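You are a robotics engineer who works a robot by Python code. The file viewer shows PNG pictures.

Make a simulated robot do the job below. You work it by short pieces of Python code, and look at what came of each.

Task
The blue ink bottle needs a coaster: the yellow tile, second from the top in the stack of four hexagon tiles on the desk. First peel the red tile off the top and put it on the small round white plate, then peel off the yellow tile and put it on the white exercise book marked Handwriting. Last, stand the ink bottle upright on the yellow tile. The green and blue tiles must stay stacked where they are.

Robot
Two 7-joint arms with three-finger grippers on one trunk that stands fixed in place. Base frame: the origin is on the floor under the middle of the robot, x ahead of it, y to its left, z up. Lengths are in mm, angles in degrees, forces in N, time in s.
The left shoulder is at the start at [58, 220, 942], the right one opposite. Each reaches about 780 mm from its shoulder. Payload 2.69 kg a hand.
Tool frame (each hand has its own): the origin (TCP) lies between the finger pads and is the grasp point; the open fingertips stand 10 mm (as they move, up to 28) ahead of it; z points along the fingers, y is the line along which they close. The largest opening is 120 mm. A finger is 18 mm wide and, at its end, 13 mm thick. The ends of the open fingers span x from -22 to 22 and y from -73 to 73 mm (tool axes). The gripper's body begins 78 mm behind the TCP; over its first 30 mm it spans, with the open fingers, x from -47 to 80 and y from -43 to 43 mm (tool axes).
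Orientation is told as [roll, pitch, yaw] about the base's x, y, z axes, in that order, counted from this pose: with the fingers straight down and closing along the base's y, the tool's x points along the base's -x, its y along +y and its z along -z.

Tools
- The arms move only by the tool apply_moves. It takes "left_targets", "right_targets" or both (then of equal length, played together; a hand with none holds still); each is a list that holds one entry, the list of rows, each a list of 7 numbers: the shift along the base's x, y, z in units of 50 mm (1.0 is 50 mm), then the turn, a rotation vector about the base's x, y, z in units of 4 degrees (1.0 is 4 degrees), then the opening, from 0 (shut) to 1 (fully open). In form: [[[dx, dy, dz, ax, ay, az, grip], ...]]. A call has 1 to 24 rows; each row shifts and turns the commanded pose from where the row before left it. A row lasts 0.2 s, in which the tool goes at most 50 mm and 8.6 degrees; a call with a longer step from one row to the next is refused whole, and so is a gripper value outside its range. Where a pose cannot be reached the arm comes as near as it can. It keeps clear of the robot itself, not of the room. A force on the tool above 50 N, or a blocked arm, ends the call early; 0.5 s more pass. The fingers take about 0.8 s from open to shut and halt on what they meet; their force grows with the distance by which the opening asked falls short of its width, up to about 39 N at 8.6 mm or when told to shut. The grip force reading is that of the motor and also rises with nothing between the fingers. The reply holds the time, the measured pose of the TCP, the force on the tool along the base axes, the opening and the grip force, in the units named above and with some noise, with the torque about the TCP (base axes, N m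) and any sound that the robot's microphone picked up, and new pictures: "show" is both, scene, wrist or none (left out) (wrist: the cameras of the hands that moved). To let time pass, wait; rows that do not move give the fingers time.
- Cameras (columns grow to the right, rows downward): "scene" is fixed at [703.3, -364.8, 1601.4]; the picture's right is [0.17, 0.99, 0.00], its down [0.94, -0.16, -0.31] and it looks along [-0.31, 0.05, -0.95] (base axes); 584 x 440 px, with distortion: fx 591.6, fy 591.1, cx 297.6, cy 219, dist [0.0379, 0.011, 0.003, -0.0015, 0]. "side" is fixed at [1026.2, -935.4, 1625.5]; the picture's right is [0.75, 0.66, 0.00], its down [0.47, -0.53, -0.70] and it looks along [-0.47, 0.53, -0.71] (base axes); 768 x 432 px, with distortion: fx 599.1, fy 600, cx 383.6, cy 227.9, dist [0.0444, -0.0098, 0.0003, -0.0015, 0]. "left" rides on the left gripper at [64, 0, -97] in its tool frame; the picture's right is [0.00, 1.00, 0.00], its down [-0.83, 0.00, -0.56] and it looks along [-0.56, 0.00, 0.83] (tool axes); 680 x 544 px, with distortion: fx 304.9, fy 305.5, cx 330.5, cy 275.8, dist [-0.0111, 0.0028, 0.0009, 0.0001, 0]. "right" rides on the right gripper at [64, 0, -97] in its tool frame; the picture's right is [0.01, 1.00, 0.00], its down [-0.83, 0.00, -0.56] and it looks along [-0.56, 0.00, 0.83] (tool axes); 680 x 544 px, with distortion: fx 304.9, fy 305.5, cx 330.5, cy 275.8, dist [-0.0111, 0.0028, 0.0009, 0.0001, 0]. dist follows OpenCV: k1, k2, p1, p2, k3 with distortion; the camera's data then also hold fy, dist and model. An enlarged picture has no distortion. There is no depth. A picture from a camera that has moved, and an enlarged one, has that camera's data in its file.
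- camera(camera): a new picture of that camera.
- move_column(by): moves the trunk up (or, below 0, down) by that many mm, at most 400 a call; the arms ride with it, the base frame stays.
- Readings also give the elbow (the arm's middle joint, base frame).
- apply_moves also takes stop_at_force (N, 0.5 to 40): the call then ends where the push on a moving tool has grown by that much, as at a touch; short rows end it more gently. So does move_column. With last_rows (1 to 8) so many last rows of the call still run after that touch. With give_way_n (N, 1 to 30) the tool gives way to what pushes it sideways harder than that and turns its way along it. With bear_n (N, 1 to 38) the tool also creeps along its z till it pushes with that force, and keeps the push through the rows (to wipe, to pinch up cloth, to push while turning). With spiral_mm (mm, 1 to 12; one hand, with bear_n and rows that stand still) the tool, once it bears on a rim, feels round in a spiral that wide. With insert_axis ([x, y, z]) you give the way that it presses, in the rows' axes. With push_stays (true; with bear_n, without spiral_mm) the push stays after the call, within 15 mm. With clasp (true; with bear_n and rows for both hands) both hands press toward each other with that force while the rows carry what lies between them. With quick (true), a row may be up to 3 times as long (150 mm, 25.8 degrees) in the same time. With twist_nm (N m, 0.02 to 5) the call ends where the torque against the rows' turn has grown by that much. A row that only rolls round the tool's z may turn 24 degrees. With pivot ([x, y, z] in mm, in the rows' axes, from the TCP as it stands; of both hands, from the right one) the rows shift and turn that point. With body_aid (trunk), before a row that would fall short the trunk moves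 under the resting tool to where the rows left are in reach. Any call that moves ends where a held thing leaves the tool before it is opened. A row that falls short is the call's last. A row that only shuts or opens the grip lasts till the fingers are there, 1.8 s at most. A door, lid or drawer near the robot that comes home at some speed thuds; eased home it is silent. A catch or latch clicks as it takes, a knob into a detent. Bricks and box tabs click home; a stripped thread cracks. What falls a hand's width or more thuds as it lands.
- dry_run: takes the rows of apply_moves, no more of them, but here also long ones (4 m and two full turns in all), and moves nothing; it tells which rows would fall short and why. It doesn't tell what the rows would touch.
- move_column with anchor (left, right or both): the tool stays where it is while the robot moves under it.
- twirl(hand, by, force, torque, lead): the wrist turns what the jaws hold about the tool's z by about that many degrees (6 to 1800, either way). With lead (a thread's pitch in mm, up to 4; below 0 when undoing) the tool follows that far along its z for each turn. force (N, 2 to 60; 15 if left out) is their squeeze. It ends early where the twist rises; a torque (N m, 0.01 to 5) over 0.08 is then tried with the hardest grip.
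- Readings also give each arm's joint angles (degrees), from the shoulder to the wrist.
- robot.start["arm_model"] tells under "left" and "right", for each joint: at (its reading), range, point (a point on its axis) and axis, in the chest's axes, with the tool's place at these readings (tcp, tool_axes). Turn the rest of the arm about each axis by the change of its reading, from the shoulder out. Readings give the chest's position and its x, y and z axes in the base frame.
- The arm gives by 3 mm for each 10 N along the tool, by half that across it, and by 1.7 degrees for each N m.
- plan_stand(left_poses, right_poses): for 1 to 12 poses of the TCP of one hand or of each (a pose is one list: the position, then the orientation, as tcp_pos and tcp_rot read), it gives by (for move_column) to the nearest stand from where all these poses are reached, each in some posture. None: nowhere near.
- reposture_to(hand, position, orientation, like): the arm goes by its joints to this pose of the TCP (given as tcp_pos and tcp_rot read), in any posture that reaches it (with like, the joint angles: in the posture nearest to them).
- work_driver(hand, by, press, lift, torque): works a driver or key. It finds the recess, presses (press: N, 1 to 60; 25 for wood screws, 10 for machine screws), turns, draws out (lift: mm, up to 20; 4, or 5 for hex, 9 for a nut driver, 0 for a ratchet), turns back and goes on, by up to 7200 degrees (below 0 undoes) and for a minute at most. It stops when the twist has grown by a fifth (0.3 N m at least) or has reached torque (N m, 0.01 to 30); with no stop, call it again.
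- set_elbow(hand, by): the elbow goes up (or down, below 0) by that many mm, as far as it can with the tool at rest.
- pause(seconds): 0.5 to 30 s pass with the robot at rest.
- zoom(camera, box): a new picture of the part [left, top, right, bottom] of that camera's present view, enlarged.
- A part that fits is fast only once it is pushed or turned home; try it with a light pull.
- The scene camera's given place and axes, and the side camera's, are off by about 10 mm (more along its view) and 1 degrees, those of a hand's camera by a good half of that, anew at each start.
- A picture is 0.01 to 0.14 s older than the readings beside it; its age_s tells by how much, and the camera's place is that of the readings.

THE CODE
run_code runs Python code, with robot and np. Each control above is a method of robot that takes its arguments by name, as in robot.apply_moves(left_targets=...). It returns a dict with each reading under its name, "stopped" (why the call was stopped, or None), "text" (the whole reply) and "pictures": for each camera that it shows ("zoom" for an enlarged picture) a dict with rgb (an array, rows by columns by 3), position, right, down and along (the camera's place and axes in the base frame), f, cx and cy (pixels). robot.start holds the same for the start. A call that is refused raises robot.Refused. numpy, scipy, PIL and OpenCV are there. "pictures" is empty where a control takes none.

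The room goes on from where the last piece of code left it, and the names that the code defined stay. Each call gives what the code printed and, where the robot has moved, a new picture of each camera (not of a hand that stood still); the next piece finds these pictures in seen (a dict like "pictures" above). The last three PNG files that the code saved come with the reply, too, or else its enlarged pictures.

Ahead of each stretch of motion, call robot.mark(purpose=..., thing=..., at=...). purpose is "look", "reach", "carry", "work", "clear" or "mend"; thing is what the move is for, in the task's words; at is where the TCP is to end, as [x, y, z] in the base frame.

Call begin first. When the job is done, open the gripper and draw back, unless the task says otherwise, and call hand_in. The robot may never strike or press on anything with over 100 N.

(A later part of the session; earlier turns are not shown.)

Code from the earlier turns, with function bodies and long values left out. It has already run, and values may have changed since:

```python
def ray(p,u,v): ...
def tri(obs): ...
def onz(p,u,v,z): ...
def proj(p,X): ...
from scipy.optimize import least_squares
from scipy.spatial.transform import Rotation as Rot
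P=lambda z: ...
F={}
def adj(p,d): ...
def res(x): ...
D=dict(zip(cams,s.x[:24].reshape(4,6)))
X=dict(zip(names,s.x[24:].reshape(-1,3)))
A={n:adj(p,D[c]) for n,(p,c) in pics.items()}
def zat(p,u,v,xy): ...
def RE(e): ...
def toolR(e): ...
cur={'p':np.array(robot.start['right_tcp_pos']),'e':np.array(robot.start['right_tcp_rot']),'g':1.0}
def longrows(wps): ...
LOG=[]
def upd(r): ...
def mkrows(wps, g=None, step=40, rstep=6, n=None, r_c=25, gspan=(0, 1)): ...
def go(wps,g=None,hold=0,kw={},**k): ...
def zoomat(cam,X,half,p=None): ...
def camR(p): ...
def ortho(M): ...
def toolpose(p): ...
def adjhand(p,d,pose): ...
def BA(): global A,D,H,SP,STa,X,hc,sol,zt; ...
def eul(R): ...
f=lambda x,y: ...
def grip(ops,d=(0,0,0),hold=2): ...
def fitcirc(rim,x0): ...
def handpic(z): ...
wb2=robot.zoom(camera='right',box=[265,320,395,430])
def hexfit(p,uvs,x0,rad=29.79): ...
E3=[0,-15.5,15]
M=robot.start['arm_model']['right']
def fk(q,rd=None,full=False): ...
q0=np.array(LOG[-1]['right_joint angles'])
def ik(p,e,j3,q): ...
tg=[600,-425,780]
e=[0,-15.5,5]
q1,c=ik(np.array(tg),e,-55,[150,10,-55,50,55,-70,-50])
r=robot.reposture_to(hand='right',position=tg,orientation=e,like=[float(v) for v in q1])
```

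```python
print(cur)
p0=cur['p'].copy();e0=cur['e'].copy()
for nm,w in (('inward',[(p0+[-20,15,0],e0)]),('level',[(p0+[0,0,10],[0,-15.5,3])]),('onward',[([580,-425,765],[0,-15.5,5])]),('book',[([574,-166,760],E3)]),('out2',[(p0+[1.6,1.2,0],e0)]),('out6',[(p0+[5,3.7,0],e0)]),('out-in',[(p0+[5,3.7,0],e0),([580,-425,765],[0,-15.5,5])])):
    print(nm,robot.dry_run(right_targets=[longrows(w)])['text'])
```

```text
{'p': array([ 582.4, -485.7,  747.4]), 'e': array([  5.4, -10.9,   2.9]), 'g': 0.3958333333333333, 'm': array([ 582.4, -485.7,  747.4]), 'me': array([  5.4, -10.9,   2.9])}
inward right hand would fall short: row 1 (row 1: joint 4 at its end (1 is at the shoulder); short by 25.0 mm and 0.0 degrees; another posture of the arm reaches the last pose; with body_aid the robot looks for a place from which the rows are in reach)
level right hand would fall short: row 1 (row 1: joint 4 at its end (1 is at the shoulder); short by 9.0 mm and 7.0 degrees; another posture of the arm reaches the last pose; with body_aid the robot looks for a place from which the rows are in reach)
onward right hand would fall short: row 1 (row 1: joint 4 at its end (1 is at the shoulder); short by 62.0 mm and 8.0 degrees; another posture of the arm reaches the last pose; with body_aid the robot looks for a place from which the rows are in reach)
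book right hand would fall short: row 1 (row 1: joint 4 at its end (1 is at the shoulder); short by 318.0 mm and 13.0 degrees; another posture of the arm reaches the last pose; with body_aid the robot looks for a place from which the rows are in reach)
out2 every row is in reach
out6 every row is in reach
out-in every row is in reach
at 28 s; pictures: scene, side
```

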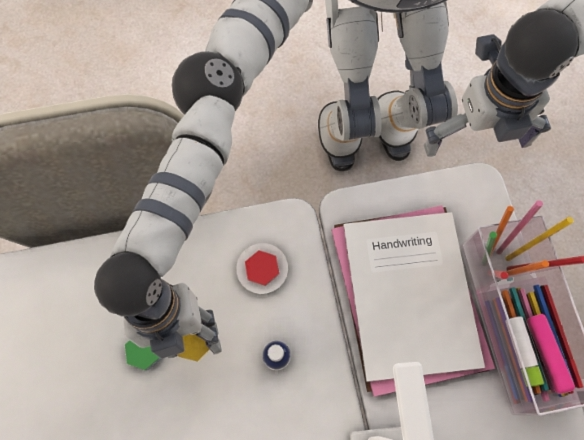

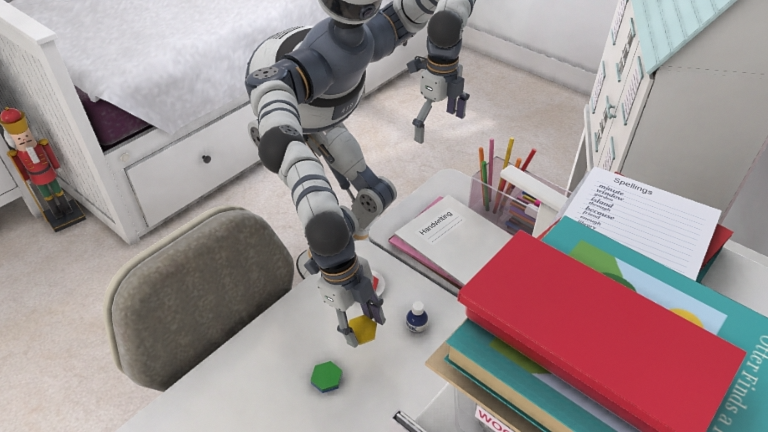

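```python
robot.mark(purpose='mend',thing='yellow tile',at=[580,-425,765])
r=go([(p0+[5,3.7,0],e0)],n=2,hold=1)
p1=cur['p'].copy()
for nm,w in (('onward',[([580,-425,765],[0,-15.5,5])]),('book',[([574,-166,760],E3),([574,-166,705],E3)])):
    print(nm,robot.dry_run(right_targets=[longrows(w)])['text'])
```

```text
t 29.4 pos [584.7, -483.3, 747.7] rot [5.4, -11.0, 2.9] F [-0.1, -1.2, 0.3] T [-0.03, 0.01, 0.02] open 52.2 gf 15.3 stop None elbow [312.4, -379.1, 924.6] q [133.0, 27.8, -120.9, 6.6, 126.7, -94.9, -36.1] chest [52.2, 0.9, 885.2]
  > right joints allow a turn about the tool's z of: [210.0, -130.0]
  > stops so far: 1
onward every row is in reach
book right hand would fall short: row 1 (row 1: joint 1, 2 at its end (1 is at the shoulder); short by 29.0 mm and 1.0 degrees; another posture of the arm reaches the last pose; with body_aid the robot looks for a place from which the rows are in reach)
at 29 s; pictures: scene, right, side
```

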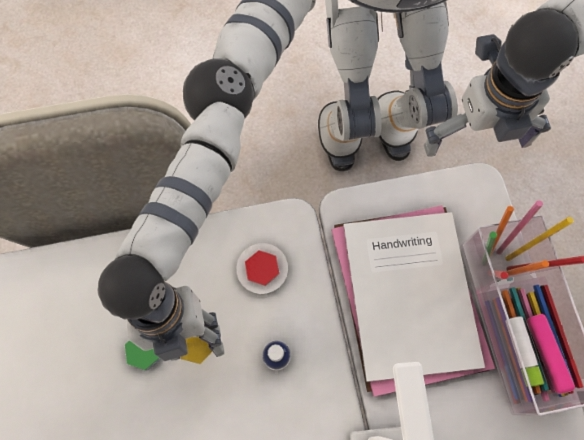

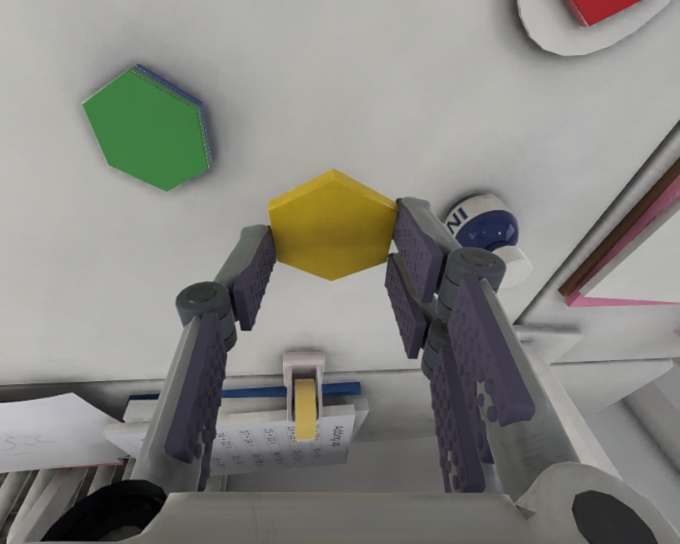

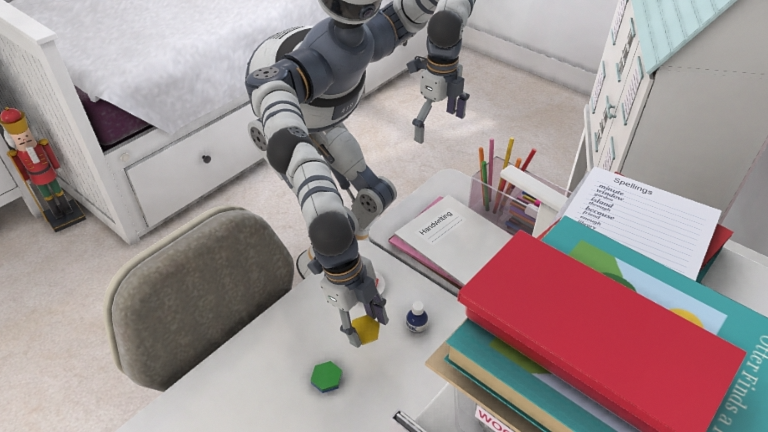

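```python
tg=[600,-425,772];e=[0,-15.5,5]
q1,c=ik(np.array(tg),e,-55,[150,10,-55,50,55,-70,-50]);print(q1)
robot.mark(purpose='mend',thing='yellow tile',at=tg)
try:
    r=robot.reposture_to(hand='right',position=tg,orientation=e,like=[float(v) for v in q1]);upd(r)
    cur['p']=np.array(tg,float);cur['e']=np.array(e,float)
except robot.Refused as ex: print(ex)
def margin(p,e):
    best=None
    for j3 in range(-50,1,5):
        q,c=ik(np.array(p),e,j3,[160,-20,j3,70,50,-60,-50]);m=min(170-q[0],q[1]+23)
        if c<1e-3 and (best is None or m>best[0]):best=(round(m,1),q)
    return best
for x,y,yaw in((574,-166,15),(595,-166,15),(595,-180,15),(595,-180,30),(610,-170,25),(580,-185,30)):
    print(x,y,yaw,margin([x,y,702],[0,-15.5,yaw]),margin([x,y,740],[0,-15.5,yaw]))
```

```text
[152.6    3.61 -55.    51.45  57.19 -73.01 -50.62]
it found no way there; nothing moved
574 -166 15 (np.float64(1.5), array([168.5 , -18.68, -15.  ,  84.86,  40.89, -42.14, -37.98])) (np.float64(-1.3), array([171.28, -21.84, -20.  ,  83.14,  44.41, -49.79, -38.95]))
595 -166 15 (np.float64(5.1), array([164.92, -16.72, -15.  ,  77.41,  36.54, -44.42, -33.6 ])) (np.float64(2.4), array([167.59, -19.52, -20.  ,  75.6 ,  40.59, -51.64, -34.84]))
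595 -180 15 (np.float64(5.0), array([164.99, -14.7 , -15.  ,  77.75,  35.47, -44.03, -34.79])) (np.float64(2.3), array([167.67, -17.59, -20.  ,  75.95,  39.59, -51.22, -36.08]))
595 -180 30 (np.float64(7.1), array([162.9 , -15.48, -20.  ,  75.72,  44.35, -49.73, -55.82])) (np.float64(4.7), array([165.31, -18.06, -25.  ,  73.88,  47.3 , -56.84, -55.82]))
610 -170 25 (np.float64(8.5), array([161.54, -13.19, -15.  ,  70.5 ,  35.05, -48.29, -42.8 ])) (np.float64(5.9), array([164.11, -15.73, -20.  ,  68.57,  39.14, -55.17, -43.68]))
580 -185 30 (np.float64(4.6), array([165.44, -16.14, -20.  ,  81.27,  46.61, -48.11, -59.36])) (np.float64(2.1), array([167.9 , -18.99, -25.  ,  79.52,  49.19, -55.46, -59.2 ]))
at 29 s; pictures: scene, side
```

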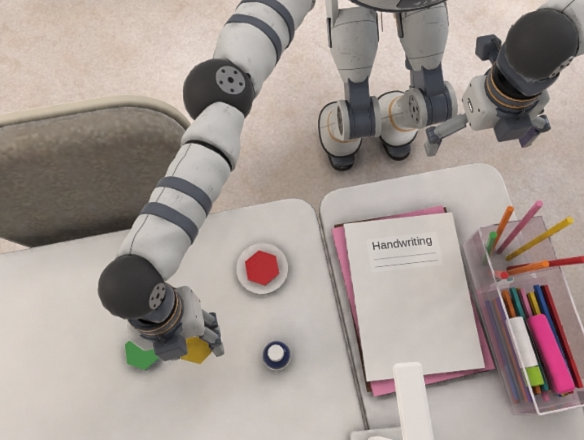

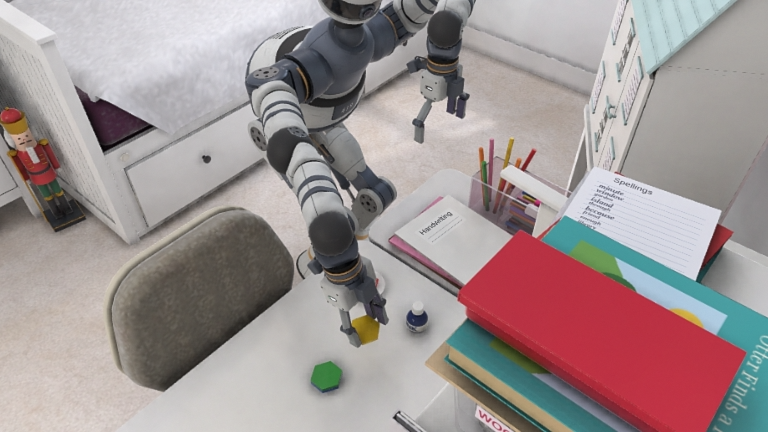

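```python
q0=np.array(LOG[-1]['right_joint angles']);done=False
for tg,e in(([605,-450,768],[0,-15.5,5]),([600,-470,775],[0,-15.5,4])):
  for j3 in(-80,-100,-118):
    if done:break
    q1,c=ik(np.array(tg),e,j3,[140,10,j3,45,-j3,-85,-50])
    T=np.array([fk(q0+(q1-q0)*s)[0] for s in np.linspace(0,1,21)]);print(tg,q1,T.min(0),T.max(0),'elbow',fk(q1,full=True)[2][3])
    robot.mark(purpose='mend',thing='yellow tile',at=tg)
    try:
        r=robot.reposture_to(hand='right',position=tg,orientation=e,like=[float(v) for v in q1]);upd(r)
        cur['p']=np.array(tg,float);cur['e']=np.array(e,float);done=True
    except robot.Refused as ex: print(ex)
```

```text
[605, -450, 768] [140.68   5.93 -80.    41.96  82.76 -84.94 -52.29] [ 585.59 -483.38  747.35] [ 617.63 -450.    793.24] elbow [ 345.21 -277.14  950.  ]
it found no way there; nothing moved
[605, -450, 768] [ 133.07    5.93 -100.     41.96  103.31  -93.11  -51.85] [ 585.59 -482.5   747.35] [ 612.41 -450.    777.64] elbow [ 351.35 -277.16  922.43]
t 32.0 pos [604.0, -451.3, 768.0] rot [0.3, -15.4, 4.9] F [0.3, -0.2, -0.6] T [-0.02, 0.0, 0.0] open 52.2 gf 14.4 stop None elbow [351.6, -280.1, 929.1] q [134.6, 5.6, -95.8, 42.1, 99.1, -91.5, -52.0] chest [52.2, 0.9, 885.2]
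  > stops so far: 1
at 32 s; pictures: scene, right, side
```

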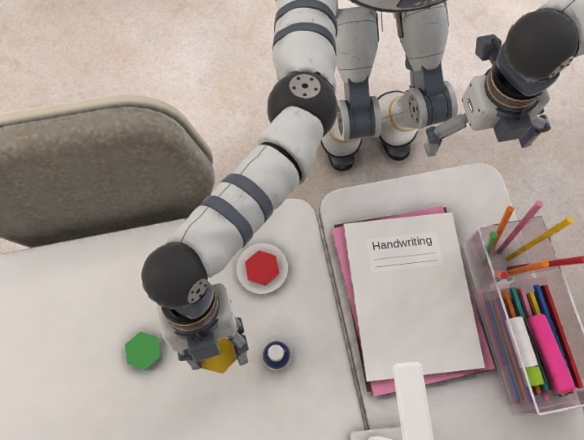

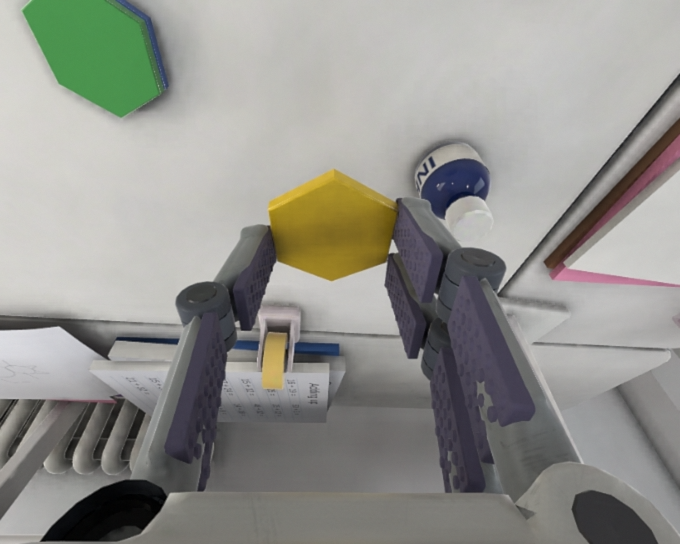

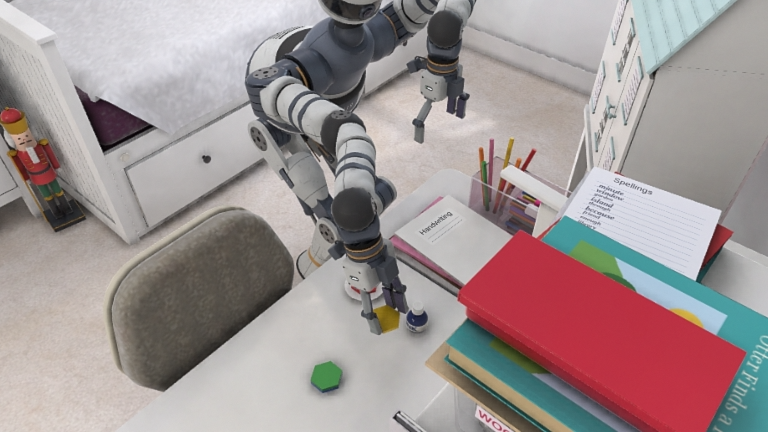

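```python
E3=[0,-15.5,25]
path=[([602,-340,766],E3),([602,-170,738],E3),([602,-170,715],E3)]
rows,_=mkrows(path,step=32,r_c=20);print(len(rows),robot.dry_run(right_targets=[rows])['text'])
r=robot.set_elbow(hand='right',by=70);upd(r)
print(robot.dry_run(right_targets=[rows])['text'])
```

```text
15 every row is in reach
t 33.5 pos [604.1, -451.7, 767.9] rot [-0.1, -15.6, 4.9] F [-0.6, -0.3, -1.1] T [-0.01, -0.03, 0.03] open 52.2 gf 15.3 stop None elbow [321.0, -310.0, 996.0] q [155.0, 14.6, -35.6, 42.5, 34.1, -69.1, -42.6] chest [52.1, 0.9, 885.4]
  > stops so far: 1
every row is in reach
at 34 s; pictures: scene, side
```

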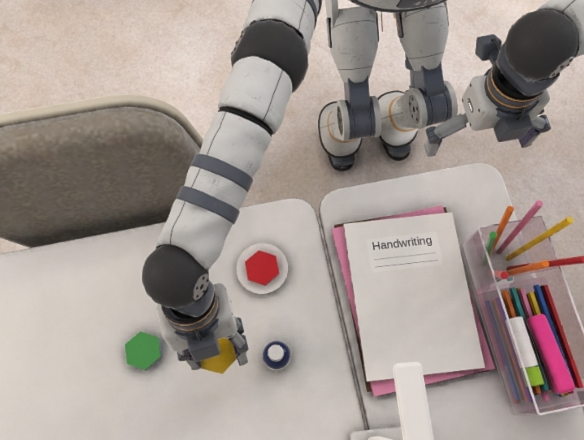

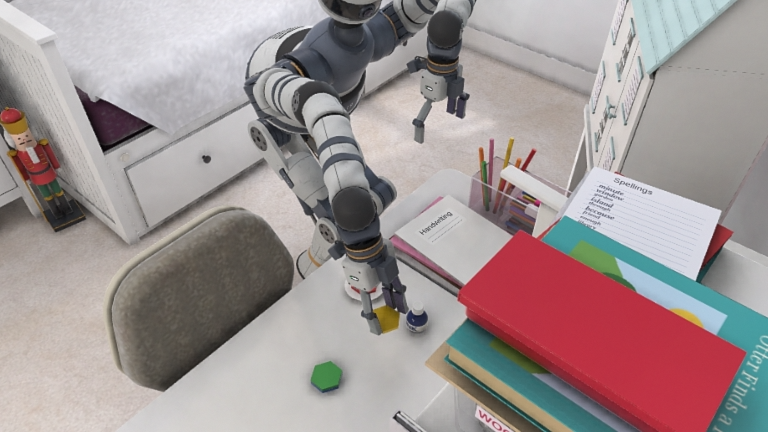

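```python
robot.mark(purpose='carry',thing='yellow tile',at=[602,-170,702])
r=go(path,step=32,r_c=20,hold=1)
w10=zoomat('right',[560,-150,670],300)
s10=zoomat('side',[575,-165,700],64)
l10=robot.zoom(camera='left',box=[130,180,350,400])
print(toolpose(P(w10))[0],eul(toolpose(P(w10))[1]))
```

```text
t 37.0 pos [601.7, -168.8, 714.4] rot [0.3, -15.4, 24.6] F [0.0, 0.5, -0.1] T [0.0, -0.01, -0.01] open 52.2 gf 14.8 stop None elbow [306.4, -151.9, 1032.2] q [163.7, -15.5, -17.5, 73.1, 39.3, -49.9, -45.0] chest [52.2, 1.0, 885.5]
  > right joints allow a turn about the tool's z of: [220.0, -180.0]
  > stops so far: 1
[ 601.86 -168.99  715.74] [  0.34 -15.53  24.7 ]
at 37 s; pictures: scene, right, side, 234_zoom.png, 235_zoom.png, 236_zoom.png
```

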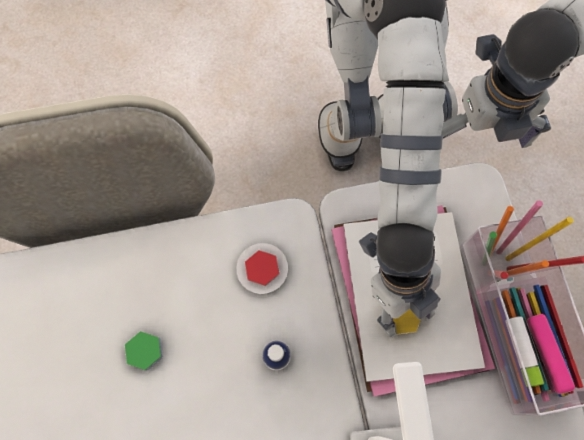

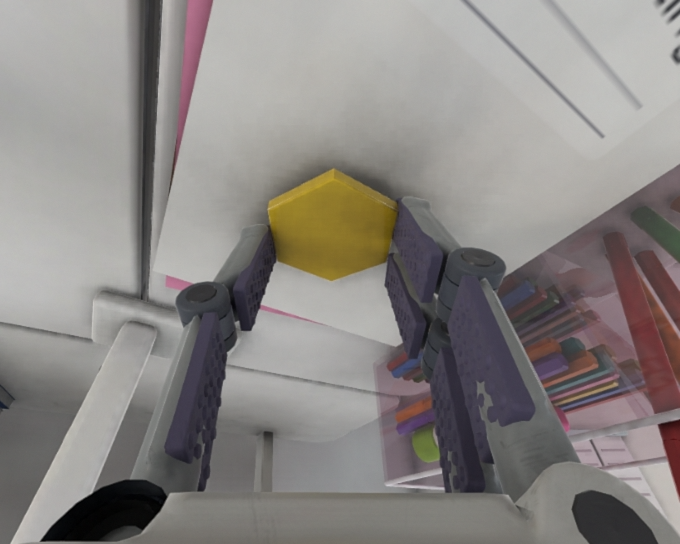

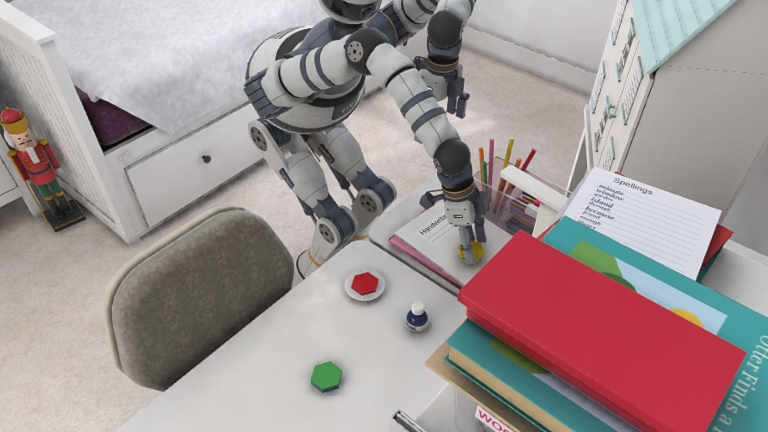

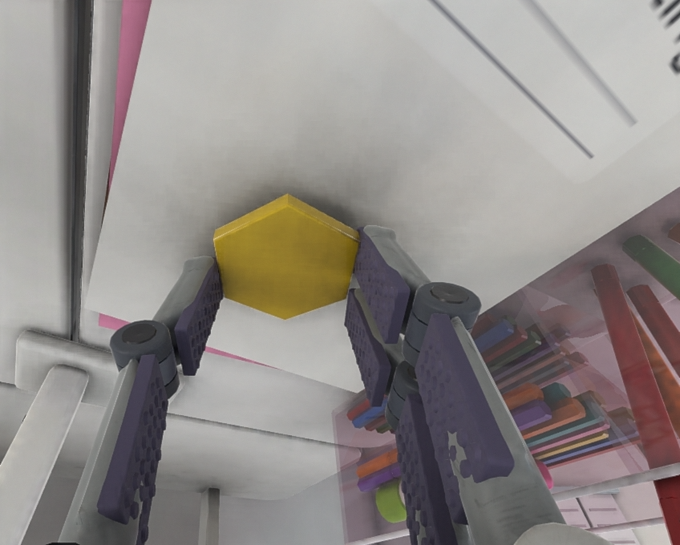

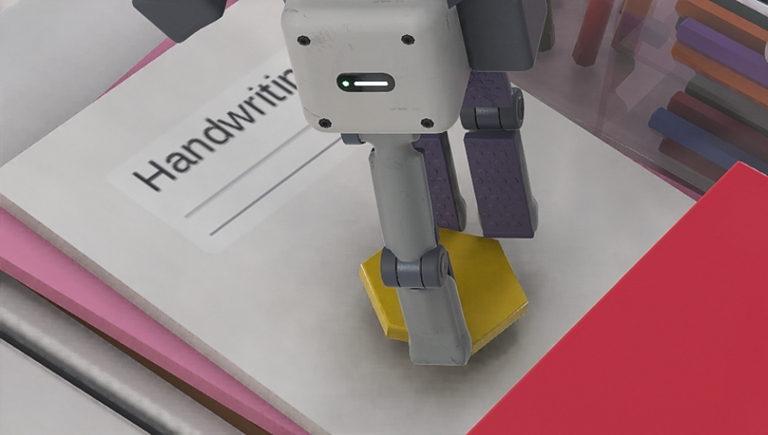

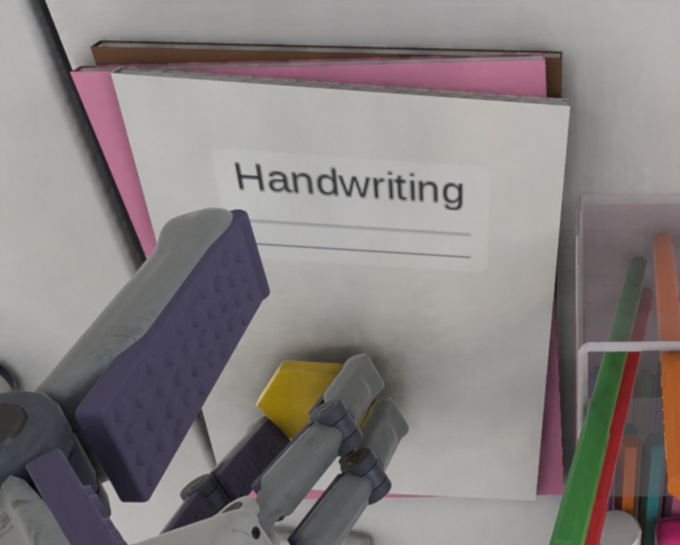

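```python
A['w10']=handpic(w10)
for k,uv in(('l4',(592,158)),('l2',(636,124)),('K4',(84,308))):
    print(k,X[k],zat(A['w10'],*uv,X[k]),tri([(A[n],u,v) for n,u,v in F[k]]+[(A['w10'],*uv)]))
t,R=toolpose(P(w10));print('f1 low',t+R@[22,26,27.5])
```

```text
l4 [525.82 -87.37 669.98] [525.88 -87.37 671.34] (array([525.77, -87.18, 670.33]), [0.5, 0.8, 0.3, 0.6])
l2 [513.41 -86.07 669.98] [513.08 -86.1  671.43] (array([513.27, -85.97, 670.44]), [0.1, 0.5, 0.1, 0.7])
K4 [ 685.39 -242.96  670.13] [ 685.21 -243.78  672.2 ] (array([ 685.32, -243.23,  670.76]), [0.7, 0.7, 0.6, 0.7, 0.3, 1.3])
f1 low [ 578.32 -151.02  683.51]
at 37 s; pictures: none, as the robot has not moved
```

```python
r=go([(cur['p']+[0,0,-11.7],E3)],step=4.5,hold=1,kw=dict(stop_at_force=3))
if r['right_tcp_pos'][2]<706:
    robot.mark(purpose='clear',thing='yellow tile',at=[602,-170,740])
    r=grip([53,58,64],hold=1)
    w11=zoomat('right',[602,-168,676],110)
    s11=zoomat('side',[595,-165,690],64)
    print(toolpose(P(w11))[0],eul(toolpose(P(w11))[1]))
A['wb2']=handpic(wb2)
print('cap',tri([(A[n],u,v) for n,u,v in F['cap']]+[(A['wb2'],336,490)]))
bc=X['cap'][:2]
def axisdist(p,u,v):
    o,d=ray(p,u,v);q=zat(p,u,v,bc);return round(float(np.linalg.norm(q[:2]-bc)),1),round(float(q[2]),1)
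for nm,uv in (('bodyL',(203,230)),('bodyR',(471,232)),('botL',(213,105)),('botR',(459,103)),('capL',(256,478)),('capR',(417,480)),('capbL',(260,388)),('capbR',(412,388))):print(nm,axisdist(A['wb2'],*uv))
for nm,uv in (('bottom',(335,42)),('label lo',(335,73)),('label hi',(335,182))):print(nm,zat(A['wb2'],*uv,bc-[21,0]))
```

```text
t 38.1 pos [601.0, -170.4, 704.5] rot [0.3, -15.5, 24.6] F [1.1, 0.0, 1.0] T [0.07, 0.02, -0.01] open 52.2 gf 15.0 stop None elbow [306.7, -155.1, 1029.5] q [162.7, -15.2, -17.0, 73.5, 39.4, -48.5, -45.6] chest [52.1, 0.9, 885.5]
  > right joints allow a turn about the tool's z of: [220.0, -180.0]
  > stops so far: 1
t 39.7 pos [603.8, -169.4, 703.3] rot [0.0, -15.6, 24.8] F [-0.2, 0.4, 0.5] T [0.02, -0.01, 0.0] open 64.4 gf 0.1 stop None elbow [306.7, -155.1, 1029.5] q [162.8, -15.3, -16.9, 73.8, 39.5, -47.8, -45.7] chest [52.2, 0.9, 885.4]
  > right joints allow a turn about the tool's z of: [220.0, -180.0]
  > stops so far: 1
[ 602.16 -170.47  704.37] [  0.1  -15.75  24.75]
cap (array([ 619.69, -369.35,  710.36]), [0.2, 0.2, 0.8, 0.7, 0.5, 1.0])
bodyL (20.1, 673.1)
bodyR (22.2, 673.5)
botL (19.7, 651.1)
botR (21.5, 650.8)
capL (10.4, 709.6)
capR (12.4, 709.9)
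capbL (10.3, 697.0)
capbR (12.1, 697.1)
bottom [ 599.02 -368.89  650.68]
label lo [ 599.02 -368.88  656.22]
label hi [ 599.02 -368.86  674.41]
at 40 s; pictures: scene, right, side, 242_zoom.png, 243_zoom.png
```

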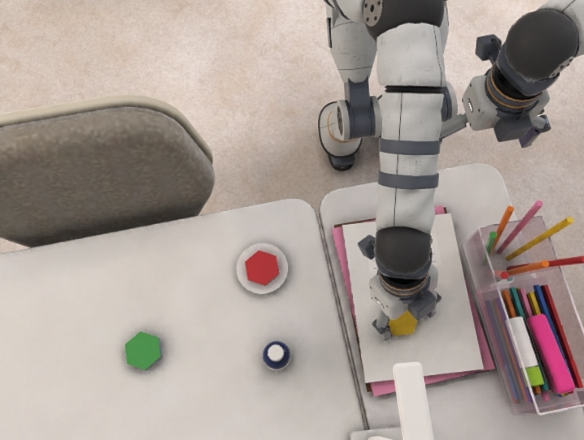

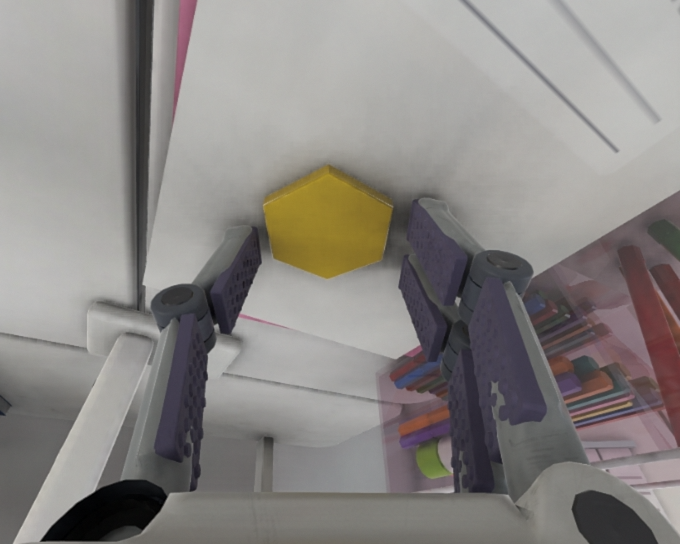

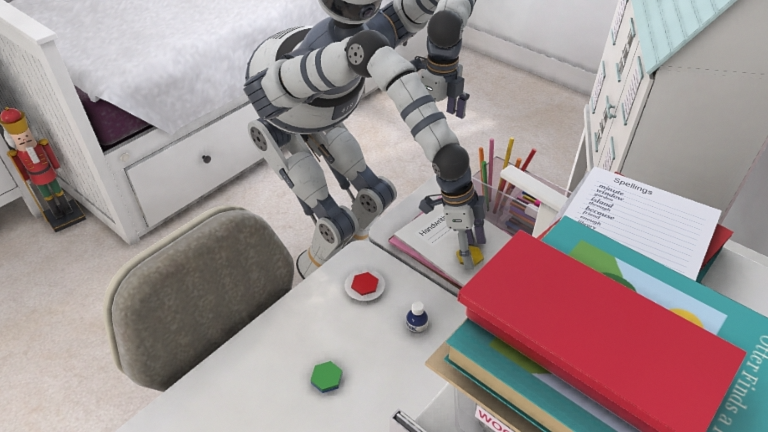

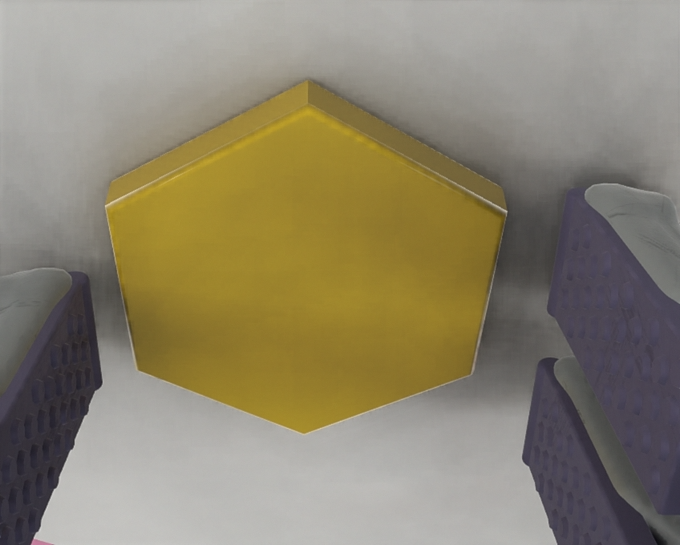

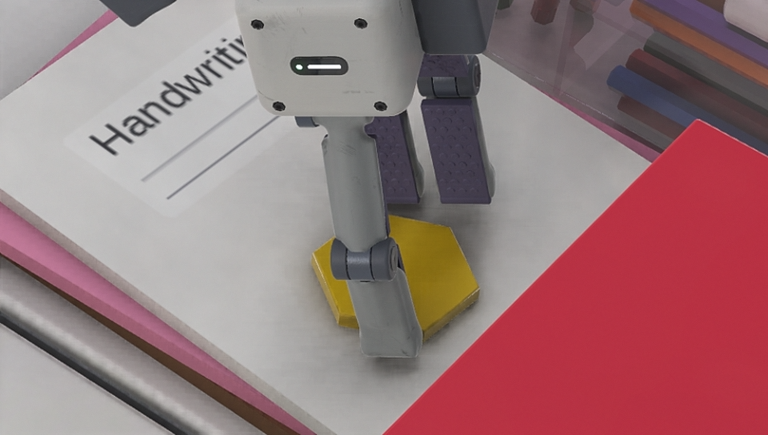

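```python
def hexfit2(p,uvs,x0,rad=29.79):
    ang=np.radians([180,120,60,0,-60,-120])
    s=least_squares(lambda x:np.concatenate([proj(p,[x[0]+rad*np.cos(a+x[3]),x[1]+rad*np.sin(a+x[3]),x[2]])-uv for a,uv in zip(ang,uvs) if uv is not None]),list(x0));print('hexfit',s.x,np.abs(s.fun).max());return s.x
yt=hexfit2(handpic(w11),[(309,104),(507,212),(473,374),(304,434),(137,370),(105,207)],[603,-170,677,.43])
E4=[0,-8,0]
robot.mark(purpose='reach',thing='ink bottle',at=[617,-369,686])
r=go([([602,-172,738],E4),([612,-290,761],E4),([616.5,-370,761],E4),([616.8,-370,686.5],E4)],step=32,r_c=16,hold=1)
w12=zoomat('right',[620,-369,680],130)
s12=zoomat('side',[620,-369,685],64)
y3=zoomat('scene',yt[:3],48)
print(toolpose(P(w12))[0],eul(toolpose(P(w12))[1]))
```

```text
hexfit [ 603.54 -171.95  678.62    0.43] 1.3919879899322893
t 42.9 pos [617.5, -369.0, 686.5] rot [-0.3, -7.9, 0.4] F [0.0, 0.9, -0.8] T [-0.01, -0.01, -0.01] open 64.4 gf 0.0 stop None elbow [345.6, -257.9, 962.0] q [145.8, 4.5, -33.8, 44.4, 34.9, -66.1, -29.3] chest [52.2, 0.8, 885.8]
  > right joints allow a turn about the tool's z of: [210.0, -160.0]
  > stops so far: 1
[ 618.91 -369.43  686.23] [-0.15 -8.    0.22]
at 43 s; pictures: scene, right, side, 248_zoom.png, 249_zoom.png, 250_zoom.png
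```

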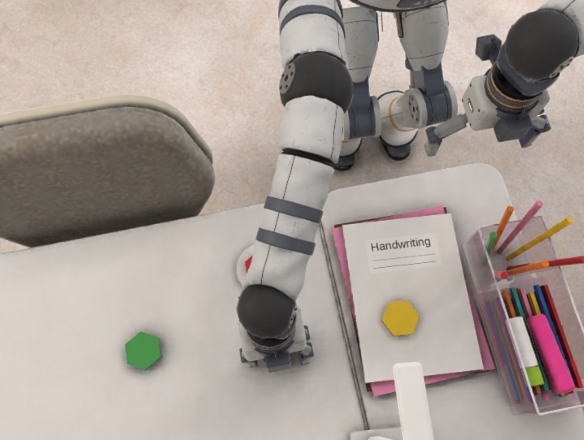

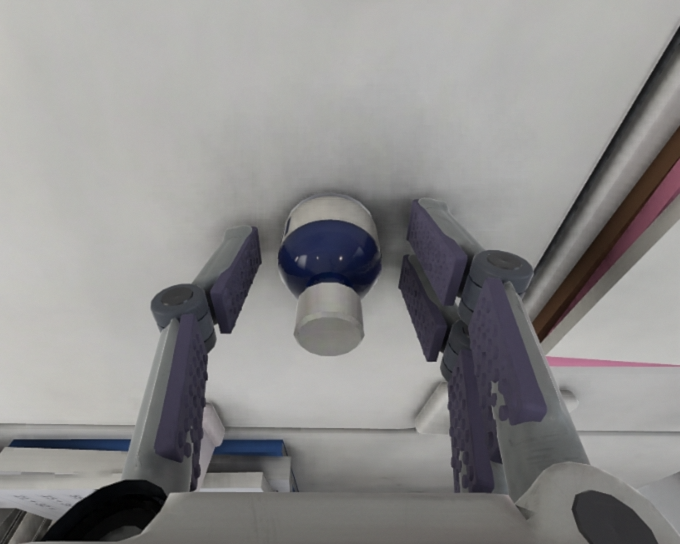

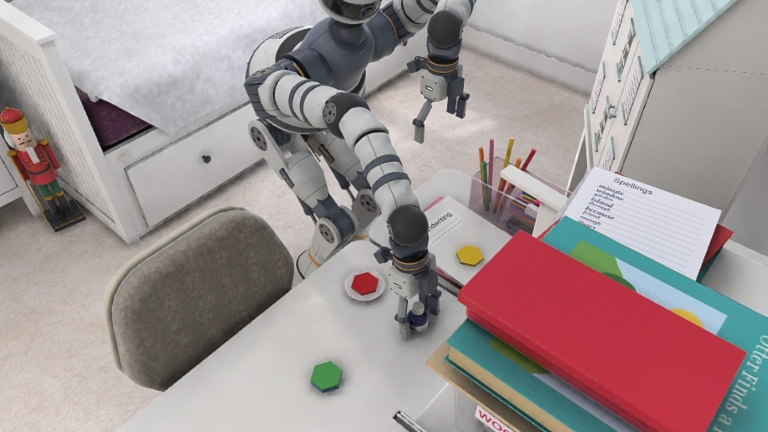

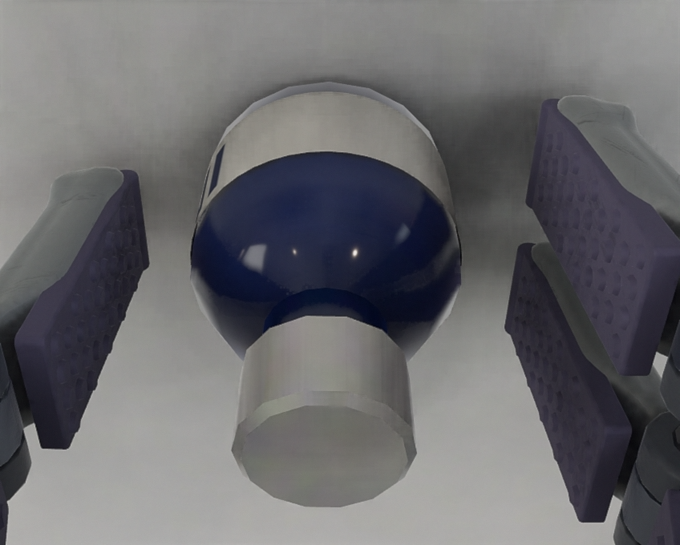

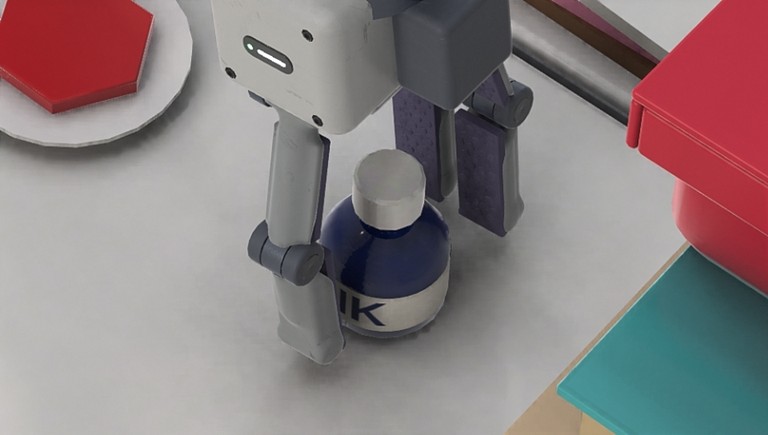

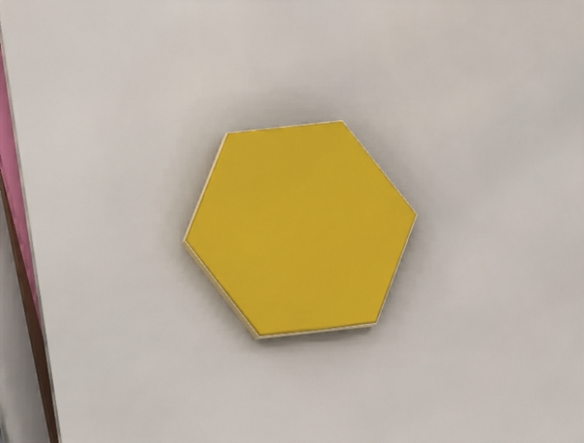

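```python
A['w12']=handpic(w12);t,R=toolpose(P(w12))
cq=onz(A['w12'],324,452,710.3);print('cap',cq,'in tool',R.T@(cq-t),'body in tool',R.T@(cq-[0,0,43.5]-t))
A['y3']=adj(P(y3),D['scene'])
print('tile by scene',np.mean([onz(A['y3'],*uv,677.5) for uv in[(227,133),(344,121),(417,215),(378,322),(259,335),(186,241)]],0))
b=R.T@(cq-[0,0,43.5]-t)
if abs(b[0])<4 and abs(b[1])<4:
    r=grip([58,51,46,42,37],d=np.clip([-b[0],b[1],0],-1.5,1.5),hold=1)
    w13=zoomat('right',[620,-369,680],130)
    s13=zoomat('side',[620,-369,685],64)
    print(toolpose(P(w13))[0],eul(toolpose(P(w13))[1]),cur['p'])
```

```text
cap [ 621.08 -370.56  710.3 ] in tool [ -5.5   -1.2  -23.53] body in tool [ 0.55 -1.08 19.54]
tile by scene [ 603.86 -170.41  677.5 ]
t 44.7 pos [616.3, -369.0, 686.4] rot [-0.1, -7.9, -0.2] F [0.3, 0.1, 0.2] T [-0.02, 0.0, 0.0] open 41.4 gf 14.7 stop None elbow [346.3, -256.9, 962.6] q [145.9, 4.5, -33.8, 44.7, 34.9, -65.9, -28.9] chest [52.1, 0.9, 885.8]
  > right joints allow a turn about the tool's z of: [210.0, -160.0]
  > stops so far: 1
[ 617.17 -369.59  685.7 ] [-0.03 -7.9  -0.2 ] [ 616.25 -371.08  686.5 ]
at 45 s; pictures: scene, right, side, 254_zoom.png, 255_zoom.png
```

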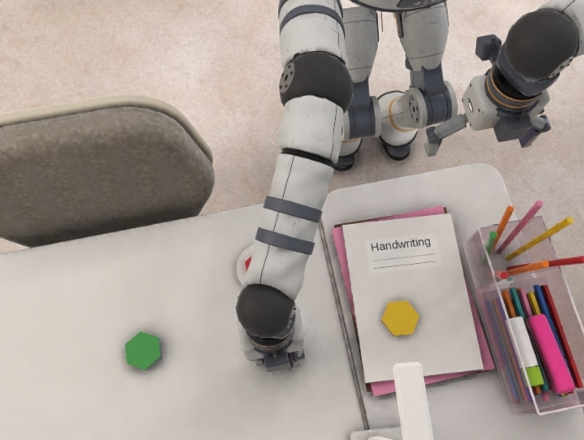

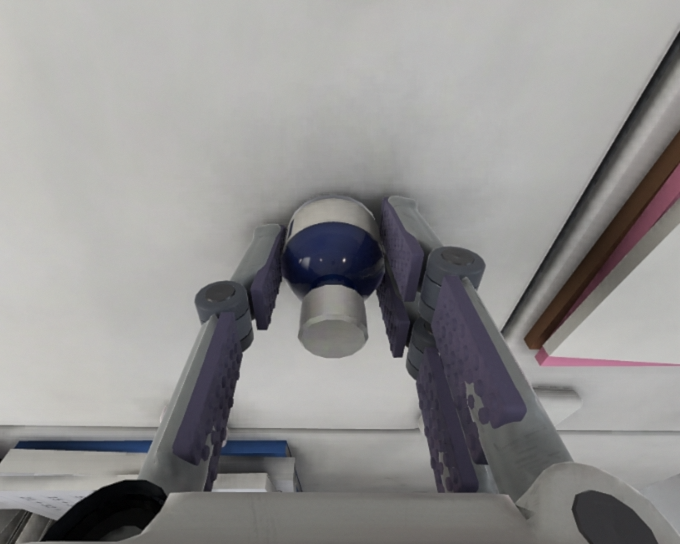

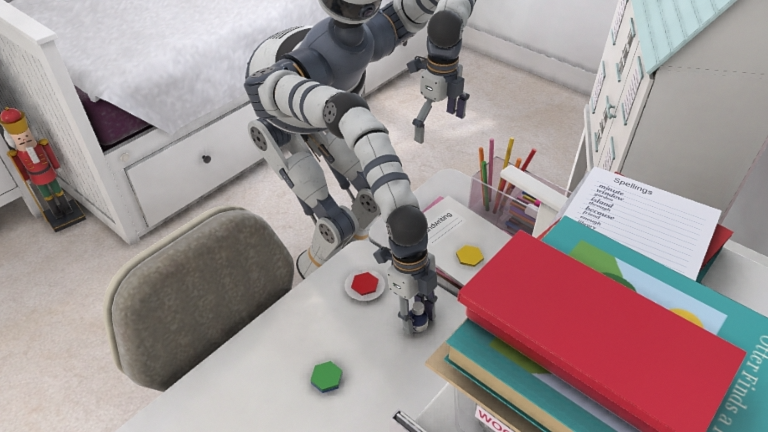

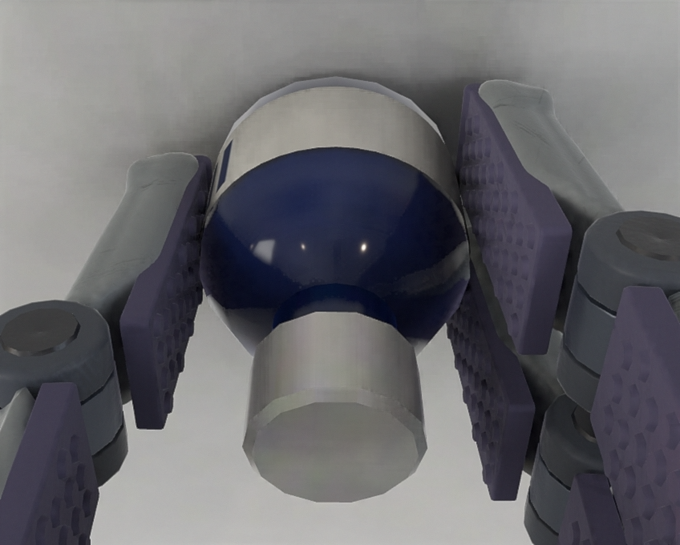

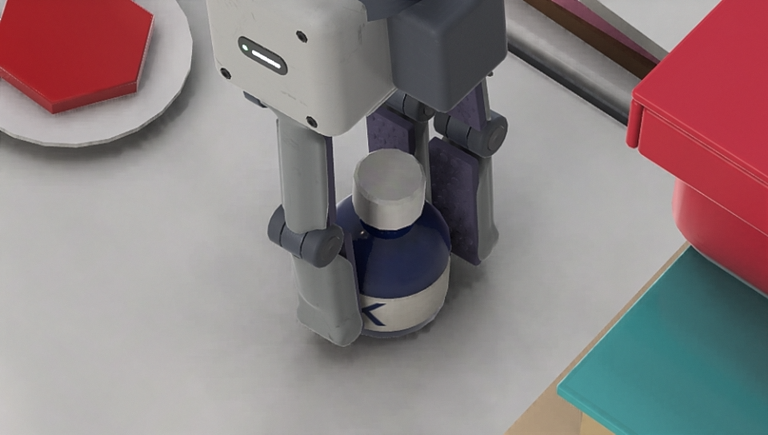

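```python
E5=[0,-8,10]
robot.mark(purpose='carry',thing='ink bottle',at=[601,-172,715])
p=cur['p']
r=go([([p[0]-1,p[1]+1,742],E5),([600.6,-172.6,742],E5),([600.6,-172.6,723],E5)],step=28,r_c=20,hold=1)
w14=zoomat('right',[603,-171,700],140)
s14=zoomat('side',[603,-171,705],64)
l14=robot.zoom(camera='left',box=[175,310,305,430])
print(toolpose(P(w14))[0],eul(toolpose(P(w14))[1]))
```

```text
t 48.0 pos [600.1, -172.6, 724.8] rot [-0.2, -8.0, 10.1] F [0.5, -0.4, -0.6] T [-0.03, -0.02, -0.02] open 41.4 gf 13.8 stop None elbow [313.4, -142.5, 1016.7] q [159.7, -17.4, -21.5, 62.7, 32.6, -61.2, -22.1] chest [52.3, 0.8, 885.3]
  > right joints allow a turn about the tool's z of: [200.0, -190.0]
  > stops so far: 1
[ 601.05 -172.77  723.03] [-0.2  -7.93 10.04]
at 48 s; pictures: scene, right, side, 260_zoom.png, 261_zoom.png, 262_zoom.png
```

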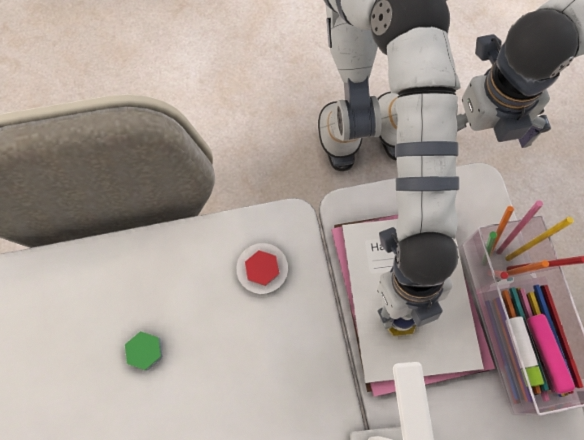

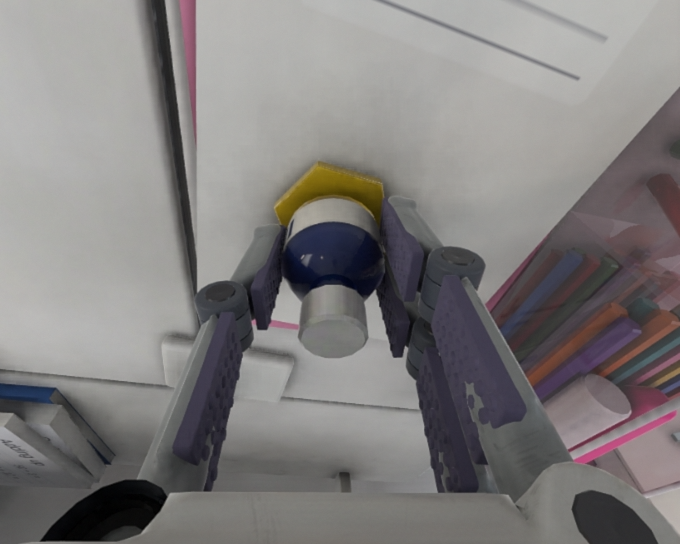

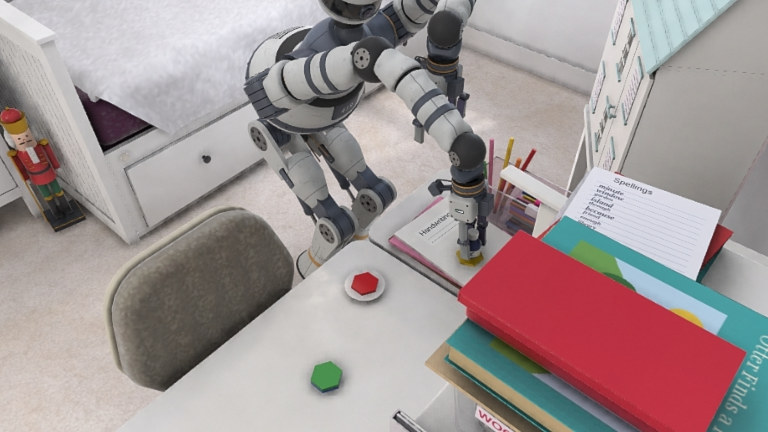

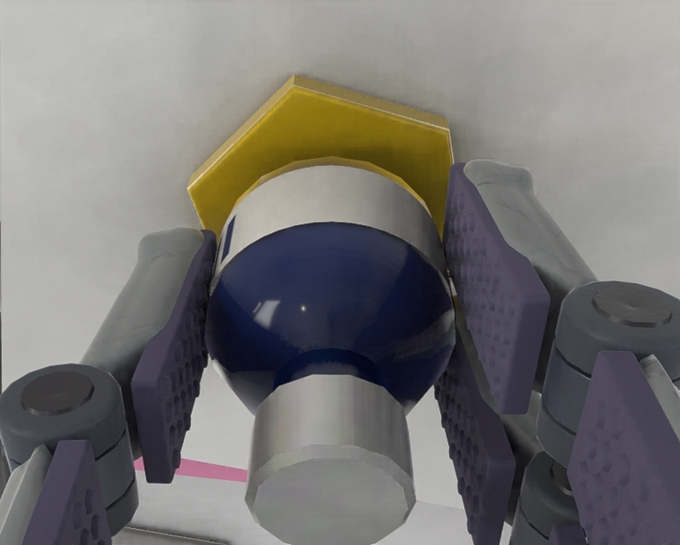

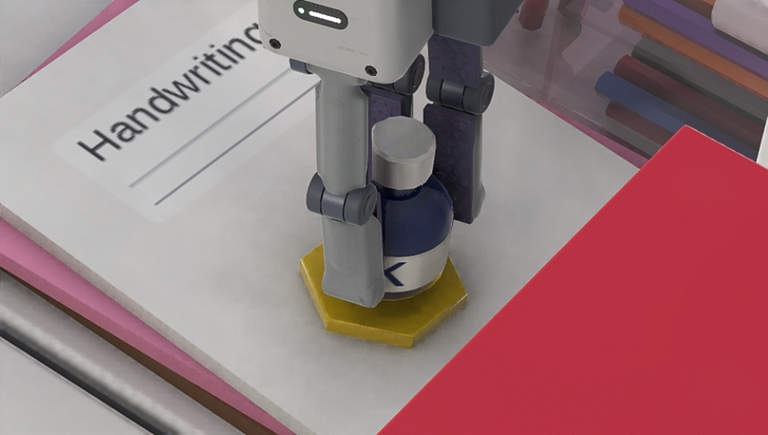

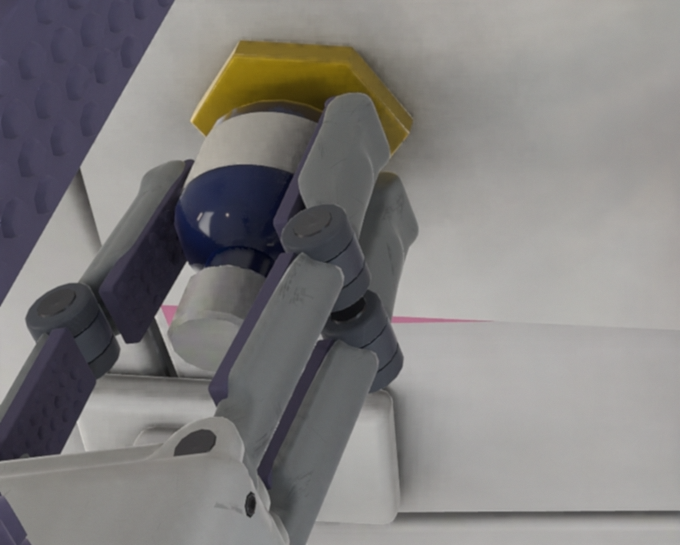

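```python
A['w14']=handpic(w14);t,R=toolpose(P(w14))
y4=hexfit2(A['w14'],[(294,85),(449,128),None,None,None,(188,190)],[603,-170,678,.43])
cq=onz(A['w14'],331,505,t[2]+24.4);print('cap',cq)
A['s14']=adj(P(s14),D['side']);print('side: cap',onz(A['s14'],403,140,t[2]+24.4),'tile',(onz(A['s14'],300,259,677.8)+onz(A['s14'],467,294,677.8))/2)
off=np.clip(y4[:2]-cq[:2],-3,3);gap=(cq[2]-60.0)-(y4[2]+1.1);print(off,gap)
r=go([(cur['p']+[off[0],off[1],-4],E5),(cur['p']+[off[0],off[1],-min(gap+1.0,10.5)],E5)],step=3,r_c=2,hold=2,kw=dict(stop_at_force=3))
s15=zoomat('side',[603,-171,705],64)
```

```text
hexfit [ 603.95 -171.31  678.04    0.44] 0.6726992711199387
cap [ 604.82 -171.77  747.43]
side: cap [ 604.8  -172.3   747.43] tile [ 604.57 -171.88  677.8 ]
[-0.87  0.46] 8.290704286876235
t 49.5 pos [599.4, -170.9, 714.6] rot [-0.2, -8.0, 10.0] F [-0.7, -1.0, 1.0] T [0.0, 0.02, -0.01] open 41.4 gf 14.1 stop None elbow [311.8, -143.6, 1012.5] q [159.1, -17.6, -21.2, 63.4, 32.8, -59.9, -22.2] chest [52.2, 0.9, 885.3]
  > right joints allow a turn about the tool's z of: [200.0, -190.0]
  > stops so far: 1
at 50 s; pictures: scene, right, side, 266_zoom.png
```

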